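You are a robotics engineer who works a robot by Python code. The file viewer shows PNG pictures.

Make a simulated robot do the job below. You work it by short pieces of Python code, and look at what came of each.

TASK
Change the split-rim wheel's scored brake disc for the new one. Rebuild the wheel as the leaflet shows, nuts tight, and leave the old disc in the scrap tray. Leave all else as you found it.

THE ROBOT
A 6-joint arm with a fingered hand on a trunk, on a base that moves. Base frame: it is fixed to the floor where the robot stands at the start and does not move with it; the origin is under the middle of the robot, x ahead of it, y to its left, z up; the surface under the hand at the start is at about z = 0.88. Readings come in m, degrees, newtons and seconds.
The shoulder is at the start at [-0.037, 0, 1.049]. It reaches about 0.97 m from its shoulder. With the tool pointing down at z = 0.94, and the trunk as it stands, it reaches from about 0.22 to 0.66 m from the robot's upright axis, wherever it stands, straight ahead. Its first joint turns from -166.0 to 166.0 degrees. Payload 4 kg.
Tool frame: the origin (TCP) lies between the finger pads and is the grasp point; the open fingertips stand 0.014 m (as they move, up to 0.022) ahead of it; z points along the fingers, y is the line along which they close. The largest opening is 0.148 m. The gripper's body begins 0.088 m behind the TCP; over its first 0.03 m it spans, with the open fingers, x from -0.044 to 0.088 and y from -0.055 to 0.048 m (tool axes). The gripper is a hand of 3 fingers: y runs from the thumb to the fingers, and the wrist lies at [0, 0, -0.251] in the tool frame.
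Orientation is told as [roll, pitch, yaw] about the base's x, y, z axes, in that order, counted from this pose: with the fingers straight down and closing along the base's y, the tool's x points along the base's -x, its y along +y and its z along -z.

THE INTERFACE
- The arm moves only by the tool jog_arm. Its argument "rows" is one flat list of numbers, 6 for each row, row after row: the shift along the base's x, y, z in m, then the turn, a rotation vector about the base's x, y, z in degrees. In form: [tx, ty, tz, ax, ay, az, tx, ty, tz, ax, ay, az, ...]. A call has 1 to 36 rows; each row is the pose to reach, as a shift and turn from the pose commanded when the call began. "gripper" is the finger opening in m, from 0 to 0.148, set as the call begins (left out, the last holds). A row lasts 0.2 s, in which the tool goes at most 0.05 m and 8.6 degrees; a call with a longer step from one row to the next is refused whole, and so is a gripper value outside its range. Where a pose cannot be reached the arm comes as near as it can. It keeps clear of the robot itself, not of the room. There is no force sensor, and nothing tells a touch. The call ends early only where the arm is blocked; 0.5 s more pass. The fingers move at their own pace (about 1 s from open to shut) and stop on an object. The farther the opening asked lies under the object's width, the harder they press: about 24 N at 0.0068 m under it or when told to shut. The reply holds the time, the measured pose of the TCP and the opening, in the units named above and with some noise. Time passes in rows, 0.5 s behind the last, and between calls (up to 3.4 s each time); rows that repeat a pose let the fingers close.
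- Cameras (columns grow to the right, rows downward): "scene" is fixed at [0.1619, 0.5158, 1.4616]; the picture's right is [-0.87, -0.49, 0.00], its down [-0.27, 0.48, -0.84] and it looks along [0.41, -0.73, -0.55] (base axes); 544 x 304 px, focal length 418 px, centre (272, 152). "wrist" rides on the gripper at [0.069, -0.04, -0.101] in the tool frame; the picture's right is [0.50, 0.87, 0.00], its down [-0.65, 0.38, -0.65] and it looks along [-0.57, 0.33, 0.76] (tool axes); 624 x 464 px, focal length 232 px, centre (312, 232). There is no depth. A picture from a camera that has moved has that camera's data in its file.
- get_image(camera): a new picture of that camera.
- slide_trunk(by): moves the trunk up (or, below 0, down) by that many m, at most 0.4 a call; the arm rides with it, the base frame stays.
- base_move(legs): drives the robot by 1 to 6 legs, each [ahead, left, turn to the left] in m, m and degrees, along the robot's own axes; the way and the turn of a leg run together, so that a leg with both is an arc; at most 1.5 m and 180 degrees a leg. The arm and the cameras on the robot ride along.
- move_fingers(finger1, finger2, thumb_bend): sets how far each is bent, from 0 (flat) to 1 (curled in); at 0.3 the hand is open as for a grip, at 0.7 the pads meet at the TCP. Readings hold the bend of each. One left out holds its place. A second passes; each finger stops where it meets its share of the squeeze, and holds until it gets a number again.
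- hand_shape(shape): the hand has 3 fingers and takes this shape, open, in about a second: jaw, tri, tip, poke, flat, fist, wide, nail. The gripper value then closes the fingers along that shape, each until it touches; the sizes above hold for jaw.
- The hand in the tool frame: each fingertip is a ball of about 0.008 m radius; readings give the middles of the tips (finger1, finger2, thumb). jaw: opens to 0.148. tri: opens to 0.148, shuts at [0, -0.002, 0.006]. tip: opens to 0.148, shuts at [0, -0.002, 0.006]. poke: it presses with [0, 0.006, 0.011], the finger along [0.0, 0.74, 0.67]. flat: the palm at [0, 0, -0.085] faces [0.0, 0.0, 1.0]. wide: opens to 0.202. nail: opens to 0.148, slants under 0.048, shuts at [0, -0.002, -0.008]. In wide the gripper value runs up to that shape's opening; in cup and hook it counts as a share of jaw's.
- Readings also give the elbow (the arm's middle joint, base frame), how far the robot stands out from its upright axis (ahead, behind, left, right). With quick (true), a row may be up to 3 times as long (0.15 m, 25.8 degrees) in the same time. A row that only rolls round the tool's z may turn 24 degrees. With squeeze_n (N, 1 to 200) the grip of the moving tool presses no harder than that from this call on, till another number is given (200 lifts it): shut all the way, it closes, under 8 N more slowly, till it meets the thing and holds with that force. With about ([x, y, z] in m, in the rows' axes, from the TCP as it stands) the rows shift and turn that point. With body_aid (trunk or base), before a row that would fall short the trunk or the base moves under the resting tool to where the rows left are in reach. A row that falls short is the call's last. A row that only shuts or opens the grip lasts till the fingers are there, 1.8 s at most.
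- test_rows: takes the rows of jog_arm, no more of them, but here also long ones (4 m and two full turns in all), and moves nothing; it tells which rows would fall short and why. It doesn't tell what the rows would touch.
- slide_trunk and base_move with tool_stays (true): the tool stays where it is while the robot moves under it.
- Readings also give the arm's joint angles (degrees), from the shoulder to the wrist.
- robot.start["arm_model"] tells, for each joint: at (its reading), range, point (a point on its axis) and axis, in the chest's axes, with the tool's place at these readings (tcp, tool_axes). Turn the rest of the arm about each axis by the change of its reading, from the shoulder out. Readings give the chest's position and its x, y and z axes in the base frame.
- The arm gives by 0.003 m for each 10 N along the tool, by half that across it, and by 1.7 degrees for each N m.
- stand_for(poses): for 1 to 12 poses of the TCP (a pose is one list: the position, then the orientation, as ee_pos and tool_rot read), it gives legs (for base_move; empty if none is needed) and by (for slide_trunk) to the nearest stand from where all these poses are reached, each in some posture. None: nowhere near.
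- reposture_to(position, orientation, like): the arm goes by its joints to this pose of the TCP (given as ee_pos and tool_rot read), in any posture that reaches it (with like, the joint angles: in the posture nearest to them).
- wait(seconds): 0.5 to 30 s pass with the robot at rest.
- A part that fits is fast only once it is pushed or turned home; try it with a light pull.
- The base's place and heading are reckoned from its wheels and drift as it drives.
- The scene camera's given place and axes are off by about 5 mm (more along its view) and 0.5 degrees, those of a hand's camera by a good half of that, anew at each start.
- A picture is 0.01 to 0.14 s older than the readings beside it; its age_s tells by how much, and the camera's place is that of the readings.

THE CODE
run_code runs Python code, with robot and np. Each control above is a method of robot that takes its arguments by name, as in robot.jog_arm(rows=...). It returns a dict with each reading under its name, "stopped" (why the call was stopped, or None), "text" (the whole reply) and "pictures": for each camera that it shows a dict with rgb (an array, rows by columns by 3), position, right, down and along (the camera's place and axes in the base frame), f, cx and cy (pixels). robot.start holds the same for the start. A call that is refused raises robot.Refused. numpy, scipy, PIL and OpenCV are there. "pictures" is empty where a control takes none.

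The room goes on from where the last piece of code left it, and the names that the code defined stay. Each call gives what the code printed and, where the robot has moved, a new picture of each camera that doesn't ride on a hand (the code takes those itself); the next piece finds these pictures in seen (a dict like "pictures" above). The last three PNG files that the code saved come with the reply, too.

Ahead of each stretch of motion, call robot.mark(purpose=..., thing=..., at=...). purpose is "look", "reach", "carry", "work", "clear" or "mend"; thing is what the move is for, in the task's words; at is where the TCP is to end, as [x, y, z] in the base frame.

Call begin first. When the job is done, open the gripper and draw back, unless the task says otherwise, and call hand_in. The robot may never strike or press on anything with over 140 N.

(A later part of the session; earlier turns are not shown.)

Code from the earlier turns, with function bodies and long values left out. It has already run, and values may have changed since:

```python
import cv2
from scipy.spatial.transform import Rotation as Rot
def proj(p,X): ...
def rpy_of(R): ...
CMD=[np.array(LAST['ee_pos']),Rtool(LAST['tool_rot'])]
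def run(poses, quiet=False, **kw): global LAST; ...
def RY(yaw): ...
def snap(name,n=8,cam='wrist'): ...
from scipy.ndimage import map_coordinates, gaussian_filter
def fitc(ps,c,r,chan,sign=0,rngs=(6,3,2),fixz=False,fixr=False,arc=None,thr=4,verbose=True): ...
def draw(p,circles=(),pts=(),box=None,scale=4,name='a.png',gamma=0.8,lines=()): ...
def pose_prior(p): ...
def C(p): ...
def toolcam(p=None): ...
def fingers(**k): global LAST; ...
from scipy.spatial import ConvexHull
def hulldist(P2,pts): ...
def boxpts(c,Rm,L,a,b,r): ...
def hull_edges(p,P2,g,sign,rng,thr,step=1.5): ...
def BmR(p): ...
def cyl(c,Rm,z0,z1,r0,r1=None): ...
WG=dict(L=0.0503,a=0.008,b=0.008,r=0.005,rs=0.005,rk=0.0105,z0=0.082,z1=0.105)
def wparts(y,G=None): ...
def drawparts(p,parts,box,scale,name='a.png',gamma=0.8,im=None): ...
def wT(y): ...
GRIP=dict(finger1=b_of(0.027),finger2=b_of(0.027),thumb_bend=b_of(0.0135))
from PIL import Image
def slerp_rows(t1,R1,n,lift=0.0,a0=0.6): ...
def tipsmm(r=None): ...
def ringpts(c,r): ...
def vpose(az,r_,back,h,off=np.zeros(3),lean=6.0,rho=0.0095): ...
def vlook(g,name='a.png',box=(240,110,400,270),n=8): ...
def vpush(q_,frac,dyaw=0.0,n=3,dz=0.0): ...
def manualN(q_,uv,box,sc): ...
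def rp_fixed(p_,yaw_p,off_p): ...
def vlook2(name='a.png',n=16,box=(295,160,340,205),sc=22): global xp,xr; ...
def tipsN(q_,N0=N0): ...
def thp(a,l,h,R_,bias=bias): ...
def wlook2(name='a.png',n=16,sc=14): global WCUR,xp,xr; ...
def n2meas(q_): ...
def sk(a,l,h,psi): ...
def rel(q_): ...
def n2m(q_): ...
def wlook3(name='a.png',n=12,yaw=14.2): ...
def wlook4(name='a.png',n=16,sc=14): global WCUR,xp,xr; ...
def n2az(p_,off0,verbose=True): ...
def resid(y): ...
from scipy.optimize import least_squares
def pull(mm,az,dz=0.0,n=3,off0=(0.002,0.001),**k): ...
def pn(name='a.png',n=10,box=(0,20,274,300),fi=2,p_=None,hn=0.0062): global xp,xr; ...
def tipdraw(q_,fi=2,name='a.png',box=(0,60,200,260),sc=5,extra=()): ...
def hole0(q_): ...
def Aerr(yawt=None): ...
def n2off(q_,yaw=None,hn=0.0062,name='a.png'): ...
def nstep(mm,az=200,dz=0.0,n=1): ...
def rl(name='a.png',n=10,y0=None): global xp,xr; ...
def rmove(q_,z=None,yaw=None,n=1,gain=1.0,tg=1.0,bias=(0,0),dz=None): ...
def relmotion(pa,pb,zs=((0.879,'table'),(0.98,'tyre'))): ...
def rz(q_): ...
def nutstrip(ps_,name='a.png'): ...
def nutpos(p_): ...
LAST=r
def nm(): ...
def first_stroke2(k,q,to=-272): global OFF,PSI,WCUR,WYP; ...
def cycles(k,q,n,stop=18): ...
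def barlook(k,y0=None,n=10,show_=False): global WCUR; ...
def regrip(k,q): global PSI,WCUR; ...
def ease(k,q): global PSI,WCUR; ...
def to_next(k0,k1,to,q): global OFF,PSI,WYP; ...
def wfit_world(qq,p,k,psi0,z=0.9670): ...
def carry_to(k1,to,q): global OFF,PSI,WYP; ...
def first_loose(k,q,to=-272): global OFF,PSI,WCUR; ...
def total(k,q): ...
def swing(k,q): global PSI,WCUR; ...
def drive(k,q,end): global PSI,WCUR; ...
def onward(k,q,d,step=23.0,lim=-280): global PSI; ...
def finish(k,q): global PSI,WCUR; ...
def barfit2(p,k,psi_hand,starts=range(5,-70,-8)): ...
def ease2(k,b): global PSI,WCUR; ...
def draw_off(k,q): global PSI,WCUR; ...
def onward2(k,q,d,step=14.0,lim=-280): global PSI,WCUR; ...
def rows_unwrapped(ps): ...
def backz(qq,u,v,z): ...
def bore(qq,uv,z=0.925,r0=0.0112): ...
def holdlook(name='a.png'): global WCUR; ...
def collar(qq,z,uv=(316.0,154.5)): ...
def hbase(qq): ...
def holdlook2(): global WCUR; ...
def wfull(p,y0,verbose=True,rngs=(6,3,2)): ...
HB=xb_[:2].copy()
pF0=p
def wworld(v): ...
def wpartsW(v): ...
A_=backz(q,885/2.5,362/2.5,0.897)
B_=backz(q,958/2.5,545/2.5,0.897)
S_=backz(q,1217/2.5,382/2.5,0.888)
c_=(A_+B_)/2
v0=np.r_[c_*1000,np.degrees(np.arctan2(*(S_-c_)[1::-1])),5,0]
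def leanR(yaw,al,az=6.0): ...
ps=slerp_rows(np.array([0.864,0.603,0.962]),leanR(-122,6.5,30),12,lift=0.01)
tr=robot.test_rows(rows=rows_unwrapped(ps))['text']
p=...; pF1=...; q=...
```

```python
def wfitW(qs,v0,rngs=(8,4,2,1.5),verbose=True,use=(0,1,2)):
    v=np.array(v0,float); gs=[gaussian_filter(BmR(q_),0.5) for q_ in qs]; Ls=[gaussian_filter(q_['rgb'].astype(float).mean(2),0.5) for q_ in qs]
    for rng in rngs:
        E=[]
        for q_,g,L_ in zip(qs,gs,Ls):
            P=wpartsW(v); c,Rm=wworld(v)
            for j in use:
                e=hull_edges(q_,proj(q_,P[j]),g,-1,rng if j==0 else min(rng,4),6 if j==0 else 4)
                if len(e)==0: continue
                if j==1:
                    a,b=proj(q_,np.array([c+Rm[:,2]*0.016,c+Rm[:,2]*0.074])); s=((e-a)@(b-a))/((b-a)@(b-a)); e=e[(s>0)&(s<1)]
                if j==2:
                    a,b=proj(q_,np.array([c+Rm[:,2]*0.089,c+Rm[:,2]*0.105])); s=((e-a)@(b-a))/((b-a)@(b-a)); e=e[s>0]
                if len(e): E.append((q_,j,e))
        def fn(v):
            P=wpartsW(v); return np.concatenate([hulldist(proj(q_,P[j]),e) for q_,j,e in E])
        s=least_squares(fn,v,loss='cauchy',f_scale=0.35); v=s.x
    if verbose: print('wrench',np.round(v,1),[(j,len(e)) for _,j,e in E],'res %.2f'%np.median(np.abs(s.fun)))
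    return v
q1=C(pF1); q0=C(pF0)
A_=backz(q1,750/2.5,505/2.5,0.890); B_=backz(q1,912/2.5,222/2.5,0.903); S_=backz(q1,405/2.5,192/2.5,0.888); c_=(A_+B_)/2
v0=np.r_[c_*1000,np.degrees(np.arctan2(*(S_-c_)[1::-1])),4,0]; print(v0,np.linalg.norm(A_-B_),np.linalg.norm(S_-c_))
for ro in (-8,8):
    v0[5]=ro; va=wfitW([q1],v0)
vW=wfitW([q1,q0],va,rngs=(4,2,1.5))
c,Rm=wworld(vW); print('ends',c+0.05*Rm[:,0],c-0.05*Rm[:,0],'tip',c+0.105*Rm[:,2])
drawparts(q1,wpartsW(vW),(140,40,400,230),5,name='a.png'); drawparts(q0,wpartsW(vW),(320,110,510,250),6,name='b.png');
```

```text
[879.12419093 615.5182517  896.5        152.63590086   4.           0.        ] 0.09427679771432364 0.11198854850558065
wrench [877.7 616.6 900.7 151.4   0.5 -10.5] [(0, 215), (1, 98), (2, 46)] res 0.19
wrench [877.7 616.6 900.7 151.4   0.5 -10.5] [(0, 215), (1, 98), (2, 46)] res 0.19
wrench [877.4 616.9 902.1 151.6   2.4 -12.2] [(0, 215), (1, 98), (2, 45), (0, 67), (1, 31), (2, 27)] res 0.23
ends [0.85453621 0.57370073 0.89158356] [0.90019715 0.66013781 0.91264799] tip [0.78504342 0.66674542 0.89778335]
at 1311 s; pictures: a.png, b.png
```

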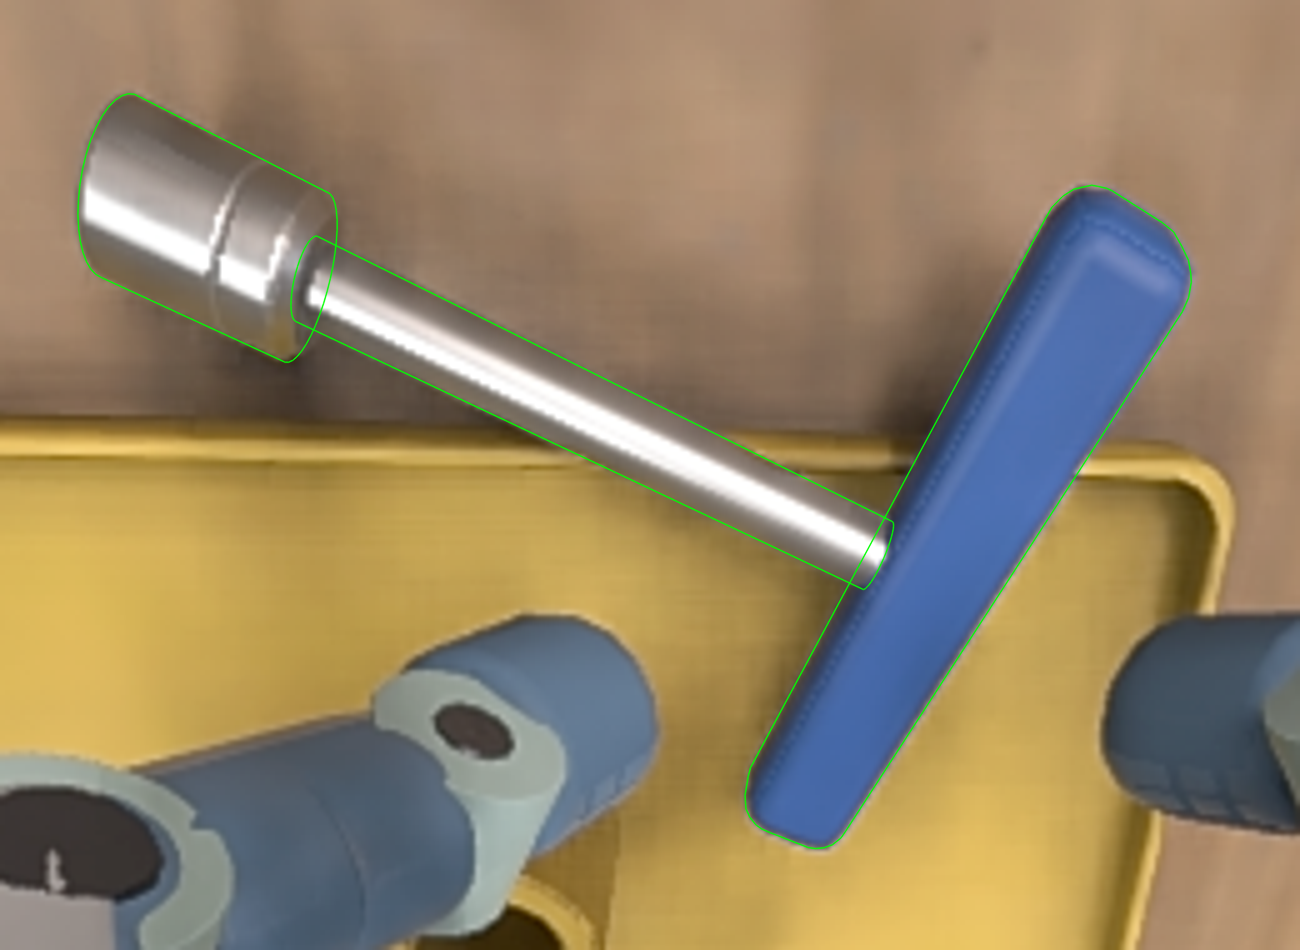

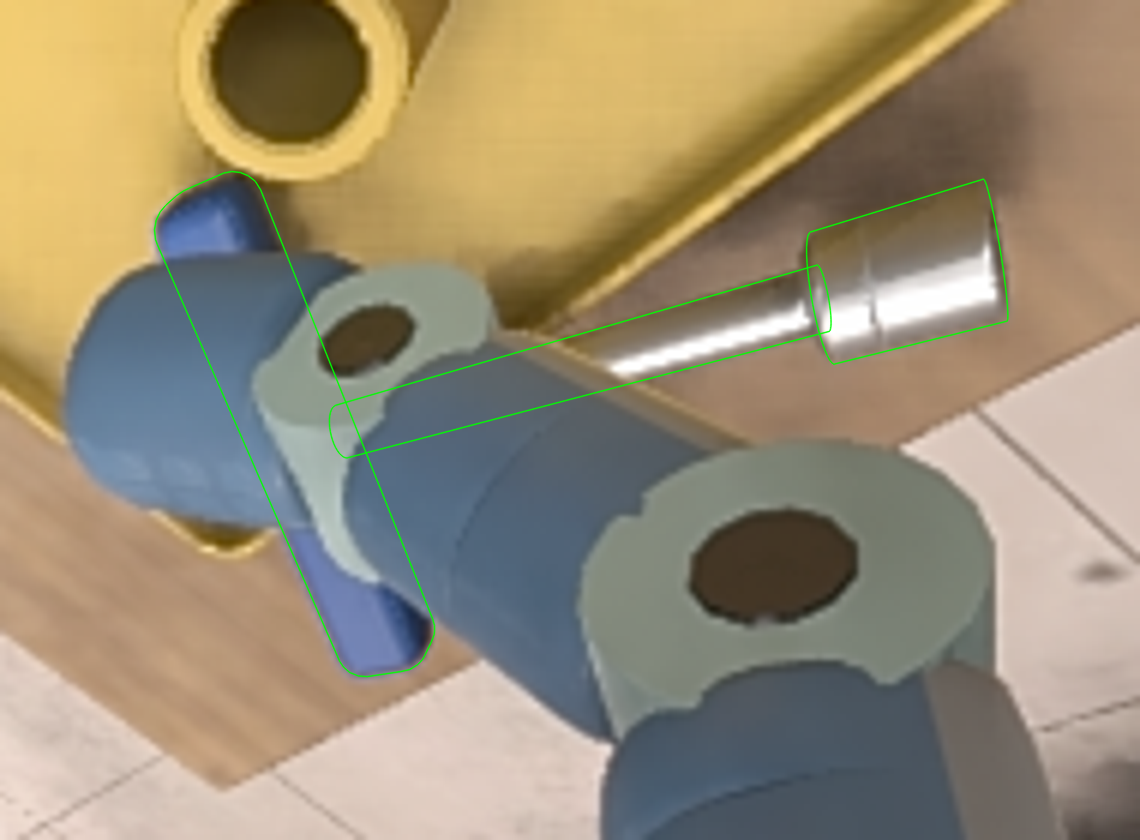

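```python
vW=(va+vW)/2; c,Rm=wworld(vW); xg=-Rm[:,0]*np.sign(-Rm[2,0]); yg=-Rm[:,2]; zg=np.cross(xg,yg); RG=np.c_[xg,yg,zg]; print(np.round(RG,3),rpy_of(RG))
t,R=pose_prior(pF1); bias=(CMD[0]-t)*0.6
def gpose(bx,by,bz): return (c-RG@np.array([bx,by,bz])*1e-3+bias,RG)
def wtool(p,v):
    """fit in the base frame; also the seat in the tool frame"""
    q_=C(p); v=wfitW([q_],v,rngs=(6,3,2,1.5)); t,R=pose_prior(p); c_,Rm_=wworld(v)
    print('  bar in tool',np.round(R.T@(c_-t)*1000,1),'shaft dir in tool',np.round(R.T@Rm_[:,2],3),'bar dir',np.round(R.T@Rm_[:,0],3),'cmd-prior',np.round((CMD[0]-t)*1000,1)); return v,q_,t,R
ps=slerp_rows(*gpose(16.5,-3,26),4)
tr=robot.test_rows(rows=rows_unwrapped(ps+[gpose(16.5,0,5)]))['text']; print(tr[:200])
if 'would fall short' not in tr:
    r=run(ps,quiet=True); p=snap(nm(),10); v2,q,t,R=wtool(p,vW); print(tipsmm(),LAST['joint angles'])
    drawparts(q,wpartsW(v2),(60,20,420,300),4,name='a.png')
```

```text
[[ 0.463  0.879  0.116]
 [ 0.864 -0.476  0.161]
 [ 0.197  0.025 -0.98 ]] [   1.48476022   11.34229122 -118.17169982]
every row is in reach
fingertips at the last pose, as now bent (base frame): [[0.9, 0.62, 0.904], [0.871, 0.569, 0.892], [0.839, 0.62, 0.897]]
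   err mm [-1.5 -1.1  0.7] deg [ 0.  -0.   0.1] w 0.0541
wrench [877.9 617.1 900.9 151.6   0.8 -10.6] [(0, 261), (1, 115), (2, 65)] res 0.10
  bar in tool [17.6 -2.6 28. ] shaft dir in tool [ 0.001 -1.    -0.012] bar dir [-1.    -0.001 -0.016] cmd-prior [ 1.   1.1 -0.5]
[[29.6, 18.7, 6.4], [-30.2, 16.0, 5.5], [-0.1, -35.1, 6.1]] [-1.4, 65.8, 0.0, 35.1, 10.0, 66.5, 26.4]
at 1312 s; pictures: scene, a.png
```

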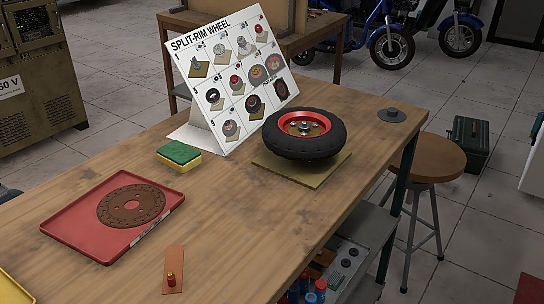

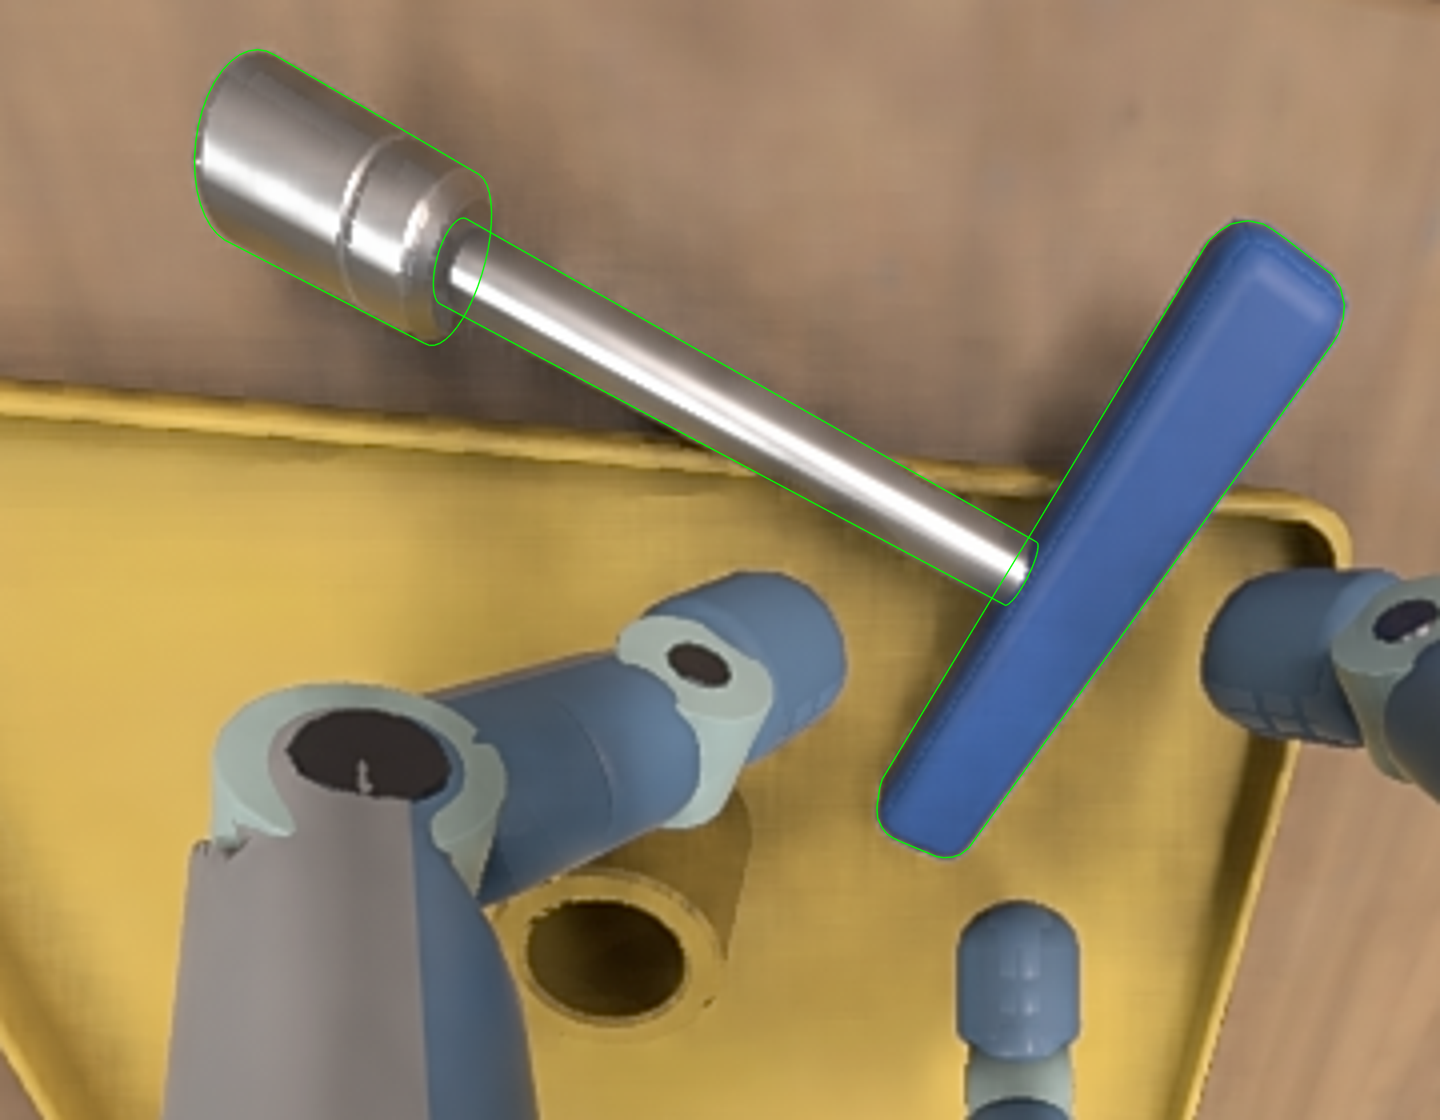

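```python
c0=CMD[0].copy(); 
r=run([(c0+RG@np.array(d_)*1e-3,RG) for d_ in ((0.3,0,6),(0.6,0,13),(0.8,-0.3,19),(0.8,-1.0,21.7))],quiet=True)
p=snap(nm(),8); v3,q,t,R=wtool(p,v2); seat=R.T@(wworld(v3)[0]-t)*1000; print(tipsmm())
if 4.3<seat[2]<7.5 and 14.5<seat[0]<19:
    r=fingers(**GRIP)
    p=snap(nm(),10); v3,q,t,R=wtool(p,v3)
drawparts(q,wpartsW(v3),(40,20,420,320),4,name='a.png');
```

```text
err mm [-0.3 -1.1  2.2] deg [ 0.  -0.   0.1] w 0.0543
wrench [878.3 616.7 902.2 151.7   1.8 -11.2] [(0, 287), (1, 94), (2, 76)] res 0.11
  bar in tool [16.6 -2.   6.4] shaft dir in tool [-0.002 -1.     0.004] bar dir [-1.     0.002 -0.005] cmd-prior [ 0.1  1.5 -2. ]
[[29.6, 18.7, 6.4], [-29.3, 17.0, 7.0], [-0.1, -35.1, 6.1]]
  fingers None [0.58, 0.6, 0.69] [[25.6, 17.1, 7.2], [-21.0, 16.9, 6.3], [0.2, -12.8, 7.7]] [0.8713, 0.6018, 0.9034]
wrench [880.8 614.9 901.1 151.2   1.3 -11. ] [(0, 255), (1, 99), (2, 69)] res 0.11
  bar in tool [15.7  1.5  5.9] shaft dir in tool [ 0.007 -1.    -0.003] bar dir [-1.    -0.007 -0.008] cmd-prior [ 0.2  0.8 -0.5]
at 1314 s; pictures: scene, a.png
```

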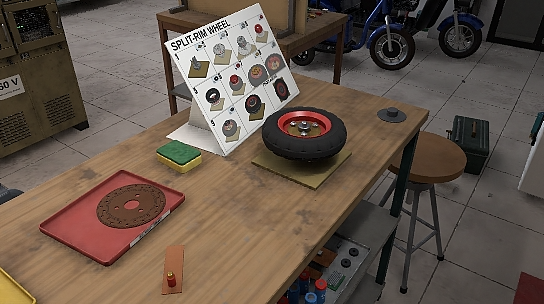

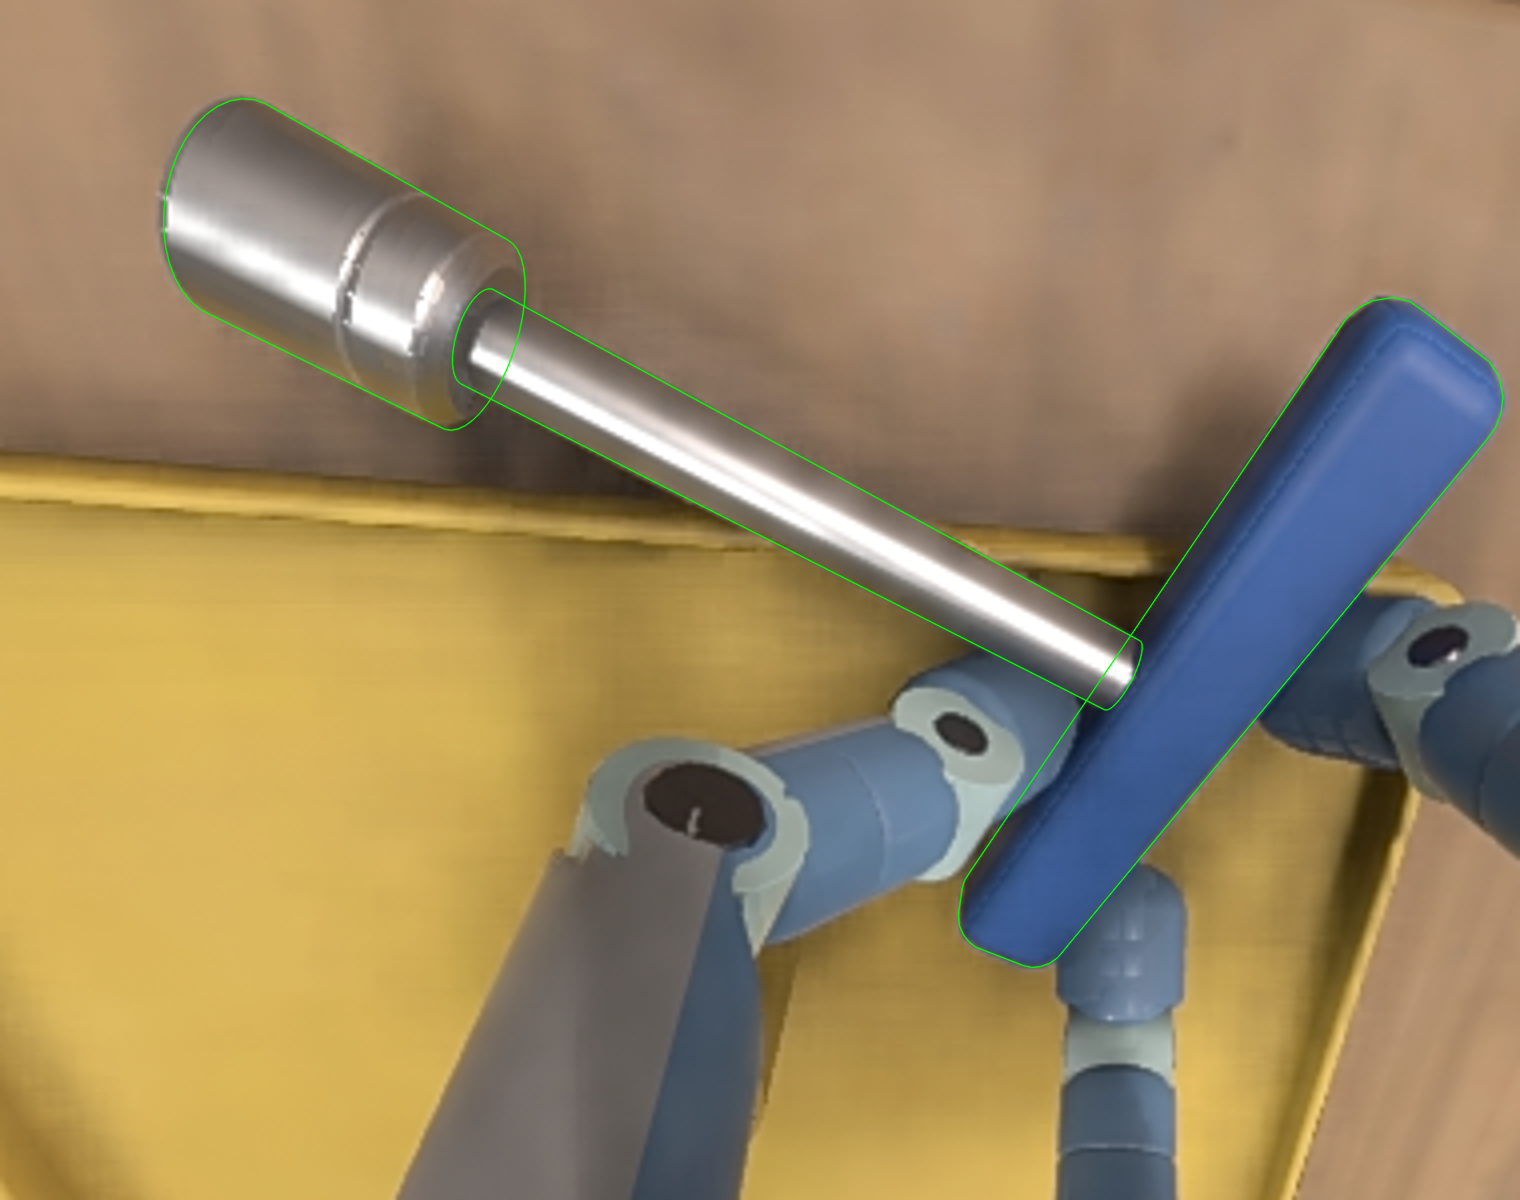

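```python
def seat_of(v,t,R):
    c_,Rm_=wworld(v); return np.r_[R.T@(c_-t)*1000,Rot.from_matrix(R.T@Rm_).as_rotvec(degrees=True)]
def wseat(p,y0,rngs=(8,4,2,1.5),verbose=True,smax=0.105):
    """seat of the wrench in the tool frame from bar, shaft and socket outlines"""
    tc_=toolcam(p); g=gaussian_filter(BmR(p),0.5); c0_=np.array(y0[:3],float); R0s=Rot.from_rotvec(y0[3:6],degrees=True)
    full=lambda u:np.r_[u[:3],(Rot.from_rotvec(u[3:],degrees=True)*R0s).as_rotvec(degrees=True)]
    u=np.r_[c0_,0,0,0]
    for rng in rngs:
        y=full(u); P=wparts(y); c_=y[:3]*1e-3; Rm_=Rot.from_rotvec(y[3:],degrees=True).as_matrix(); E=[]
        for j in range(3):
            e=hull_edges(tc_,proj(tc_,P[j]),g,-1,rng,6 if j==0 else 4)
            if len(e)==0: continue
            if j:
                lo,hi=(0.016,0.074) if j==1 else (0.089,smax)
                a,b=proj(tc_,np.array([c_+Rm_[:,2]*lo,c_+Rm_[:,2]*hi])); s=((e-a)@(b-a))/((b-a)@(b-a)); e=e[(s>0)&((s<1)|((j==2)&(smax>=0.105)))]
            if len(e): E.append((j,e))
        def fn(u):
            P=wparts(full(u)); return np.concatenate([hulldist(proj(tc_,P[j]),e) for j,e in E])
        s=least_squares(fn,u,loss='cauchy',f_scale=0.35); u=s.x
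    y=full(u); tip,Rm_=wT(y); t,R=pose_prior(p)
    if verbose: print('  seat',np.round(y[:3],1),'shaft',np.round(Rm_[:,2],3),'tip',np.round(t+R@tip,4),'lean',np.round(np.degrees(np.arcsin((R@Rm_)[:2,2])),1),[(j,len(e)) for j,e in E],'res %.2f'%np.median(np.abs(s.fun)))
    return y
YS=seat_of(v3,t,R)
robot.mark(purpose='mend',thing='T-handle wrench, back into its holder',at=[0.81,0.572,1.0])
c0=CMD[0].copy()
r=run([(c0+np.array(d_)*1e-3,RG) for d_ in ((0,0,3),(-0.5,-1,8),(-2,-4,14),(-4,-8,18))],quiet=True)
p=snap(nm(),8); YS=wseat(p,YS,rngs=(14,8,4,2,1.5)); print(tipsmm())
drawparts(toolcam(p),wparts(YS),(40,20,420,320),4,name='a.png');
```

```text
err mm [-0.9 -0.4  0.3] deg [ 0.  -0.   0.1] w 0.023
  seat [15.9  1.   4.4] shaft [-0.042 -0.997 -0.064] tip [0.7813 0.6524 0.9234] lean [-64.6  25.3] [(0, 263), (1, 168), (2, 127)] res 0.10
[[26.6, 15.1, 6.4], [-21.3, 17.9, 7.4], [0.2, -11.4, 6.7]]
at 1315 s; pictures: scene, a.png
```

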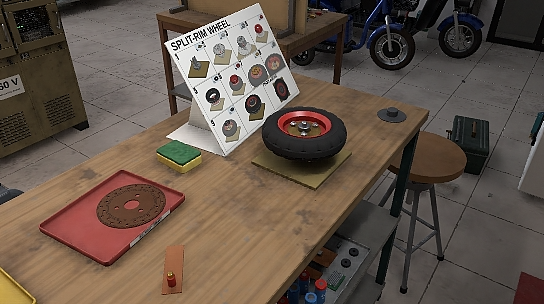

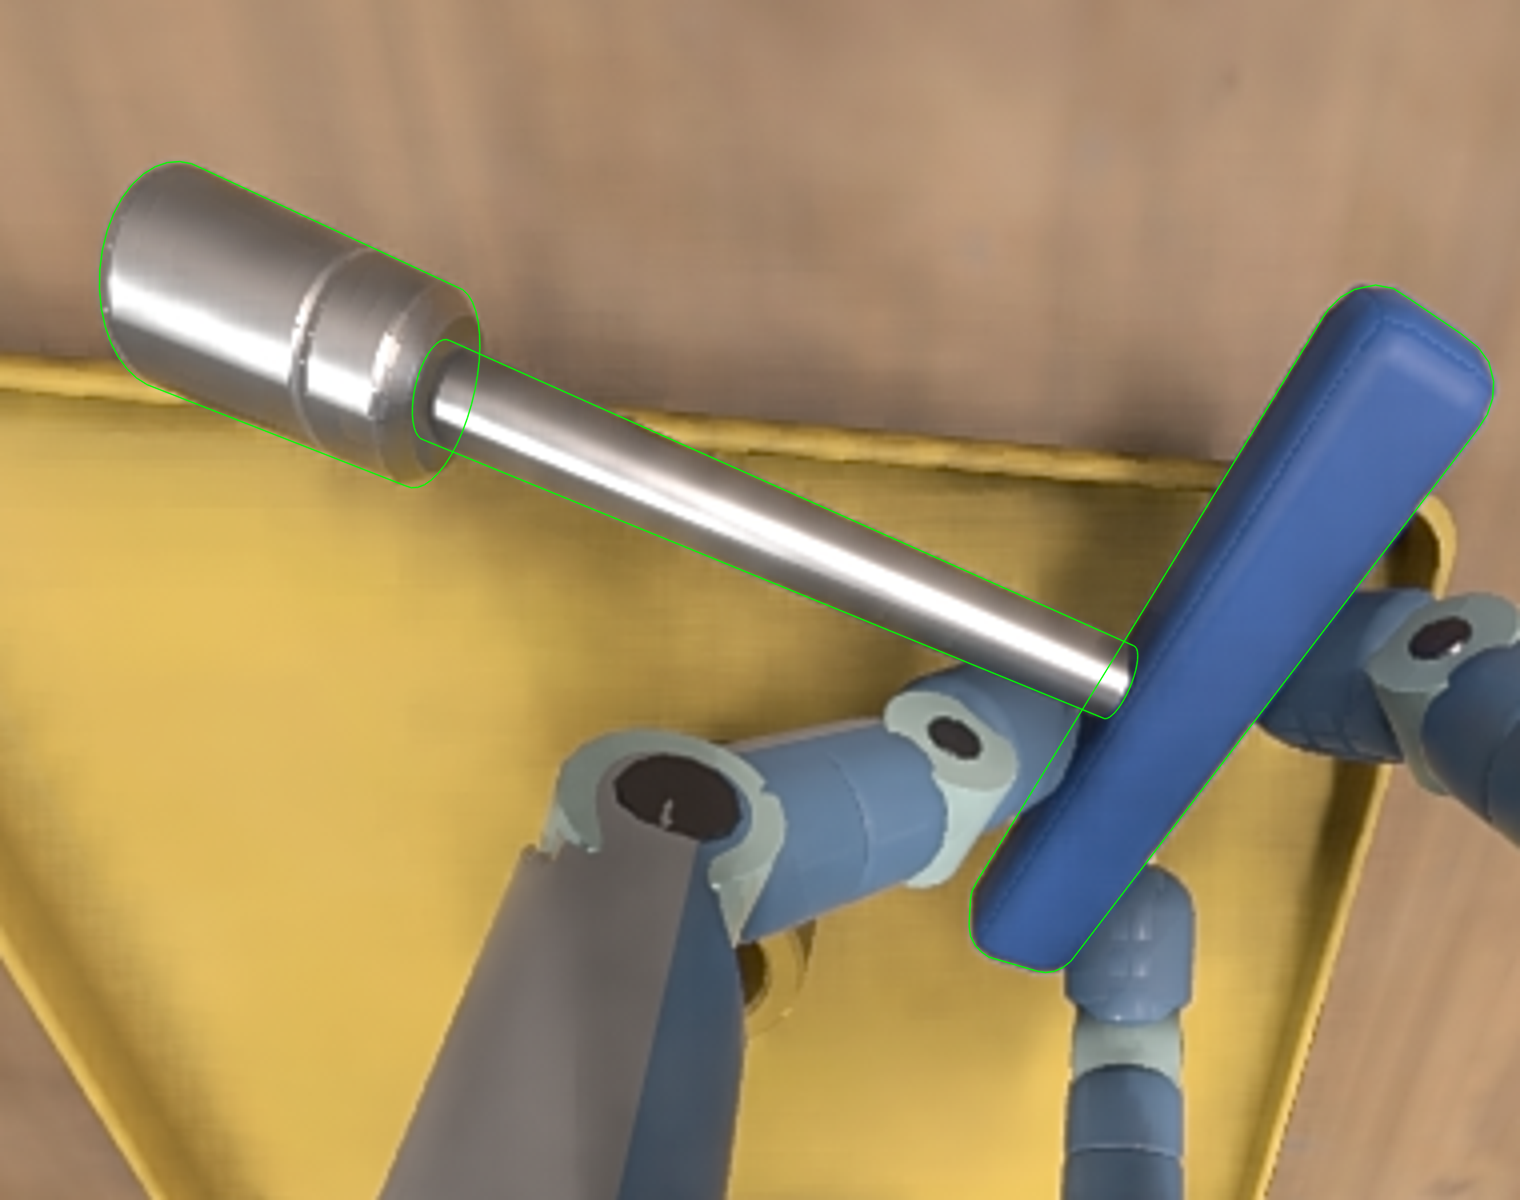

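```python
def upright(y,phi):
    """tool orientation in which the wrench hangs straight down, the fingers pointing toward azimuth phi"""
    tip,Rm_=wT(y); d=Rm_[:,2]; zt=np.array([0,0,1.0]); h=zt-d*(zt@d); h/=np.linalg.norm(h)
    A=np.c_[h,np.cross(d,h),d]; hw=np.array([np.cos(np.radians(phi)),np.sin(np.radians(phi)),0]); dw=np.array([0,0,-1.0])
    return np.c_[hw,np.cross(dw,hw),dw]@A.T
def tipat(y,xyz,phi): R_=upright(y,phi); return np.array(xyz)-R_@wT(y)[0],R_
def swingrows(y,xyz,phi,n,via):
    t1,R1=tipat(y,xyz,phi); c0=CMD[0].copy(); Ra=CMD[1].copy(); rv=Rot.from_matrix(R1@Ra.T).as_rotvec()
    w=np.minimum(1,np.minimum(np.arange(1,n+1)/3.5,np.arange(n,0,-1)/3.5)); f=np.cumsum(w)/w.sum(); out=[]
    for a in f:
        b=np.clip((a-0.06)/0.94,0,1); P=(1-a)**2*c0+2*a*(1-a)*np.array(via)+a*a*t1
        out.append((P,Rot.from_rotvec(rv*b).as_matrix()@Ra))
    return out,np.degrees(np.linalg.norm(rv))
for phi in (60,72,84):
    ps,ang=swingrows(YS,[*HB,0.945],phi,22,[0.80,0.53,1.06])
    tr=robot.test_rows(rows=rows_unwrapped(ps+[tipat(YS,[*HB,0.89],phi)]))['text'].split('\n')[0]
    print(phi,round(ang),tr[:260])
ps,ang=swingrows(YS,[*HB,0.945],72,22,[0.80,0.53,1.06])
for P,R_ in ps[::2]+ps[-1:]: print('tcp',np.round(P,3),'tip',np.round(P+R_@wT(YS)[0],3),'wrist',np.round(P-0.251*R_[:,2],3),'cam',np.round(P+R_@[0.069,-0.04,-0.101],3))
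```

```text
60 112 every row is in reach
72 119 every row is in reach
84 126 every row is in reach
tcp [0.866 0.592 0.925] tip [0.78  0.651 0.927] wrist [0.837 0.552 1.171] cam [0.851 0.654 1.037]
tcp [0.856 0.583 0.945] tip [0.768 0.639 0.943] wrist [0.817 0.538 1.188] cam [0.834 0.643 1.056]
tcp [0.845 0.573 0.969] tip [0.752 0.618 0.954] wrist [0.77  0.507 1.199] cam [0.796 0.622 1.077]
tcp [0.836 0.565 0.99 ] tip [0.742 0.599 0.96 ] wrist [0.73  0.474 1.199] cam [0.762 0.6   1.089]
tcp [0.828 0.558 1.008] tip [0.737 0.583 0.963] wrist [0.701 0.442 1.19 ] cam [0.735 0.578 1.094]
tcp [0.823 0.554 1.022] tip [0.739 0.571 0.963] wrist [0.681 0.411 1.173] cam [0.714 0.556 1.091]
tcp [0.819 0.552 1.034] tip [0.745 0.563 0.961] wrist [0.674 0.383 1.149] cam [0.701 0.536 1.081]
tcp [0.818 0.552 1.042] tip [0.757 0.559 0.958] wrist [0.677 0.359 1.121] cam [0.696 0.519 1.066]
tcp [0.818 0.554 1.047] tip [0.773 0.559 0.953] wrist [0.692 0.341 1.09 ] cam [0.699 0.505 1.047]
tcp [0.82  0.557 1.049] tip [0.792 0.564 0.949] wrist [0.717 0.329 1.059] cam [0.71  0.495 1.025]
tcp [0.823 0.562 1.048] tip [0.807 0.57  0.946] wrist [0.741 0.325 1.036] cam [0.723 0.491 1.008]
tcp [0.824 0.562 1.048] tip [0.81  0.571 0.945] wrist [0.747 0.324 1.032] cam [0.726 0.491 1.005]
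at 1315 s; pictures: scene
```

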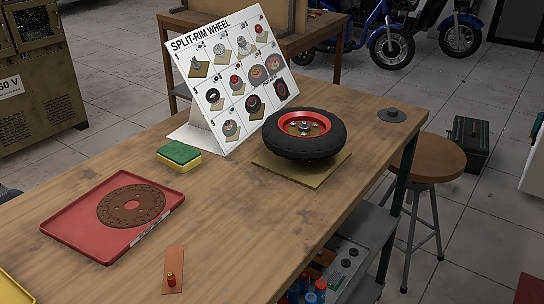

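```python
PHI=80.0
ps,ang=swingrows(YS,[*HB,0.942],PHI,22,[0.80,0.53,1.06])
r=run(ps[:11],quiet=True)
p=snap(nm(),4); Y2=wseat(p,YS,rngs=(14,8,4,2,1.5)); print(tipsmm())
if 2.5<Y2[2]<7.5 and not r['stopped']:
    r=run(ps[11:],quiet=True)
    p=snap(nm(),12); Y2=wseat(p,Y2,rngs=(14,8,4,2,1.5)); print(tipsmm(),LAST['joint angles'],LAST['elbow'])
YS=Y2; q=C(p); q['tcp'],q['R']=pose_prior(p)
im=draw(q,box=(0,0,420,320),scale=3.5,name=None)
for r_,z_,col in ((0.0108,0.922,(255,0,0)),(0.0158,0.922,(255,0,0)),(0.0158,0.882,(0,0,255))):
    for u in proj(q,np.array(ringpts(np.r_[HB,z_],r_)))*3.5: cv2.circle(im,tuple(np.round(u).astype(int)),2,col,-1)
drawparts(toolcam(p),wparts(YS),(0,0,420,320),3.5,im=im,name='a.png');
```

```text
err mm [0.1 0.5 0.8] deg [-0.1  0.2 -0. ] w 0.0226
  seat [16.3  0.5  3.8] shaft [-0.062 -0.997 -0.053] tip [0.7377 0.5665 0.9632] lean [-51.4  -1.5] [(0, 251), (1, 149), (2, 125)] res 0.19
[[26.6, 15.1, 6.4], [-21.3, 17.9, 7.4], [0.2, -11.4, 6.7]]
   err mm [-0.5 -0.3 -0.4] deg [-0.2 -0.1  0.2] w 0.0223
  seat [16.   0.8  4.4] shaft [-0.066 -0.995 -0.07 ] tip [0.8121 0.5693 0.9406] lean [ 1.4 -0.6] [(0, 201), (1, 37), (2, 25)] res 0.29
[[26.6, 15.1, 6.4], [-19.9, 18.2, 7.4], [0.1, -12.4, 5.7]] [18.5, 74.0, 0.0, 43.0, 90.1, 99.9, -120.0] [0.4872, 0.4186, 1.1807]
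at 1321 s; pictures: scene, a.png
```

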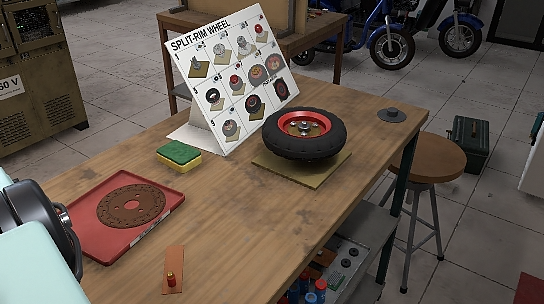

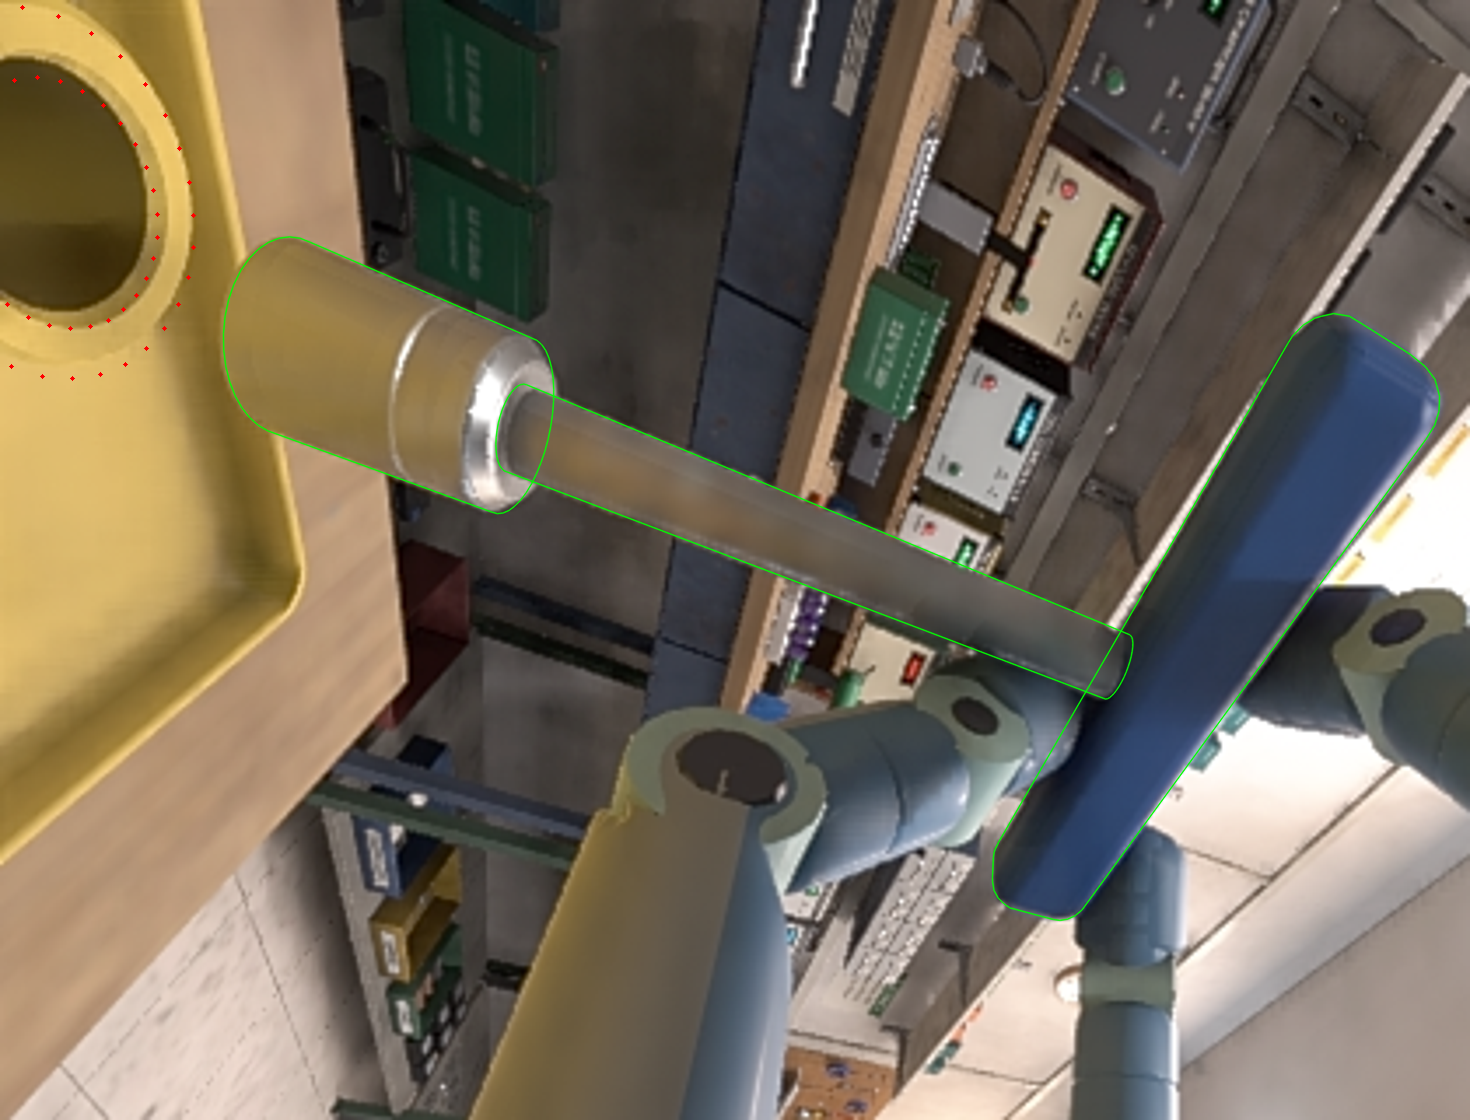

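```python
def hull_edges_rgb(img,P2,rng,thr=6,step=2.0):
    h=ConvexHull(P2); V=P2[h.vertices]; V=np.vstack([V,V[:1]]); seg=np.linalg.norm(np.diff(V,axis=0),axis=1); S=np.r_[0,np.cumsum(seg)]
    ss=np.arange(0,S[-1],step); at=lambda s:np.c_[np.interp(s%S[-1],S,V[:,0]),np.interp(s%S[-1],S,V[:,1])]
    A=at(ss); Tn=at(ss+1)-at(ss-1); Tn/=np.linalg.norm(Tn,axis=1)[:,None]; N=np.c_[Tn[:,1],-Tn[:,0]]; s=np.arange(-rng,rng+0.01,0.1); pts=[]
    for a,n_ in zip(A,N):
        U=a+s[:,None]*n_
        if U.min()<2 or U[:,0].max()>img.shape[1]-2 or U[:,1].max()>img.shape[0]-2: continue
        val=np.stack([map_coordinates(img[...,k],[U[:,1]-0.5,U[:,0]-0.5],order=1) for k in range(3)],-1)
        d=np.linalg.norm(np.gradient(gaussian_filter(val,(4,0)),0.1,axis=0),axis=1)*np.exp(-0.5*(s/(1.2*rng))**2); j=np.argmax(d)
        if d[j]>thr and 3<j<len(s)-4: pts.append(U[j])
    return np.array(pts).reshape(-1,2)
def wseat2(p,y0,rngs=(4,2.5,1.5),smax=0.105):
    tc_=toolcam(p); g=gaussian_filter(BmR(p),0.5); img=gaussian_filter(p['rgb'].astype(float),(0.5,0.5,0)); R0s=Rot.from_rotvec(y0[3:6],degrees=True)
    full=lambda u:np.r_[u[:3],(Rot.from_rotvec(u[3:],degrees=True)*R0s).as_rotvec(degrees=True)]; u=np.r_[y0[:3],0,0,0]
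    for rng in rngs:
        y=full(u); P=wparts(y); c_=y[:3]*1e-3; Rm_=Rot.from_rotvec(y[3:],degrees=True).as_matrix(); E=[]
        for j in range(3):
            e=hull_edges(tc_,proj(tc_,P[0]),g,-1,rng,6) if j==0 else hull_edges_rgb(img,proj(tc_,P[j]),rng,step=1.5)
            if len(e) and j:
                lo,hi=(0.016,0.074) if j==1 else (0.089,smax)
                a,b=proj(tc_,np.array([c_+Rm_[:,2]*lo,c_+Rm_[:,2]*hi])); s=((e-a)@(b-a))/((b-a)@(b-a)); e=e[(s>0)&((s<1)|((j==2)&(smax>=0.105)))]
            if len(e): E.append((j,e))
        def fn(u):
            P=wparts(full(u)); return np.concatenate([hulldist(proj(tc_,P[j]),e) for j,e in E])
        s=least_squares(fn,u,loss='cauchy',f_scale=0.35); u=s.x
    return full(u),[(j,len(e)) for j,e in E],np.median(np.abs(s.fun))
def sidelook(p=None,smax=0.105,bore_=True,name='a.png'):
    global YS,HB3
    p=snap(nm(),12) if p is None else p
    q=C(p); q['tcp'],q['R']=pose_prior(p); tc_=toolcam(p)
    YS,ns,res=wseat2(p,YS,rngs=(7,4,2.5,1.5),smax=smax); tip,Rm_=wT(YS)
    # everything through the camera, so that the hand's pose error drops out
    Aq=np.c_[q['right'],q['down'],q['along']]; At=np.c_[tc_['right'],tc_['down'],tc_['along']]; Rw=Aq@At.T; tw=np.array(q['position'])-Rw@np.array(tc_['position'])
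    q['tip']=tw+Rw@tip; q['dir']=Rw@Rm_[:,2]
    if bore_:
        x,E=fitc([q],HB3[:3],0.0108,(1,1,0),1,rngs=(7,4,2),fixr=True,thr=12,verbose=False); HB3=x
        x2,E2=fitc([q],np.r_[x[:2],0.922],0.0108,(1,1,0),1,rngs=(4,2),fixz=True,thr=12,verbose=False)
        print('  bore',np.round(x,4),len(E[0]),'| z fixed',np.round(x2,4))
    print('  seat',np.round(YS[:3],1),ns,'res %.2f'%res,'tip',np.round(q['tip'],4),'tip-bore mm',np.round((q['tip']-HB3[:3])*1000,2),'lean',np.round(np.degrees(q['dir'][:2]),1),'cmd-prior',np.round((CMD[0]-q['tcp'])*1000,1))
    box=(0,0,200,160); im=draw(q,box=box,scale=7,name=None)
    for r_,col in ((0.0108,(255,0,0)),(0.0158,(0,0,255))):
        for u in proj(q,np.array(ringpts(HB3[:3],r_)))*7: cv2.circle(im,tuple(np.round(u).astype(int)),2,col,-1)
    drawparts(tc_,wparts(YS),box,7,im=im,name=name); return q
HB3=np.r_[HB+[-0.001,0.001],0.922,0.0108]
q=sidelook(p)
```

```text
bore [0.8092 0.572  0.9211 0.0108] 57 | z fixed [0.8084 0.571  0.922  0.0107]
  seat [16.   0.7  4.4] [(0, 205), (1, 180), (2, 125)] res 0.29 tip [0.812  0.5689 0.9405] tip-bore mm [ 2.77 -3.11 19.47] lean [ 1.3 -0.8] cmd-prior [0.4 1.  1.1]
at 1321 s; pictures: a.png
```

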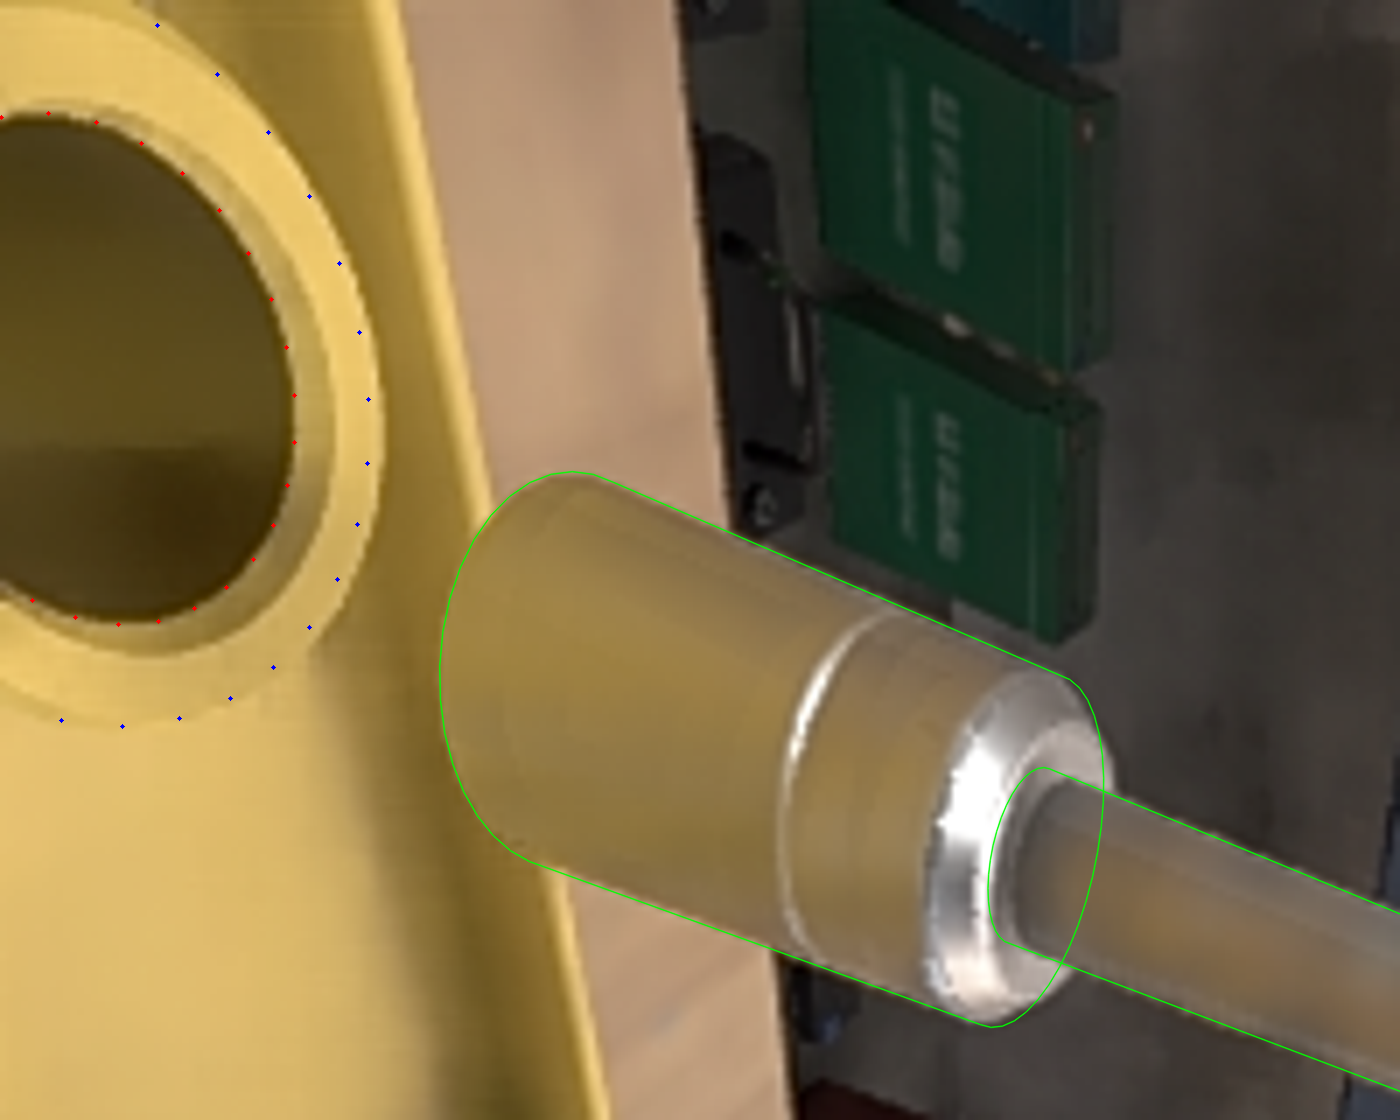

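```python
def nudge(q,dxy,dz,straighten=True,n=3):
    """shift the socket's tip; optionally stand the wrench straight about its tip"""
    Ra=CMD[1].copy(); tip=wT(YS)[0]; Tc=CMD[0]+Ra@tip
    rv=np.cross(q['dir'],[0,0,-1.0]) if straighten else np.zeros(3); out=[]
    w=np.sin(np.linspace(1.0,np.pi-0.4,n)); f=np.cumsum(w)/w.sum()
    for a in f:
        b=min(1,a*1.4); R_=Rot.from_rotvec(rv*b).as_matrix()@Ra
        out.append((Tc+np.r_[np.array(dxy)*b,dz*a]-R_@tip,R_))
    return run(out,quiet=True)
e=q['tip']-HB3[:3]; r=nudge(q,-e[:2],0.0065-e[2],n=4)
q=sidelook()
```

```text
err mm [0.9 0.8 0.3] deg [-0.  -0.2  0.1] w 0.0223
  bore [0.8052 0.5683 0.9247 0.0108] 40 | z fixed [0.8046 0.5676 0.922  0.0113]
  seat [16.   0.8  4.5] [(0, 203), (1, 177), (2, 124)] res 0.22 tip [0.8111 0.5734 0.9289] tip-bore mm [5.87 5.06 4.23] lean [ 0.1 -0. ] cmd-prior [-1.3 -0.3 -0.2]
at 1322 s; pictures: scene, a.png
```

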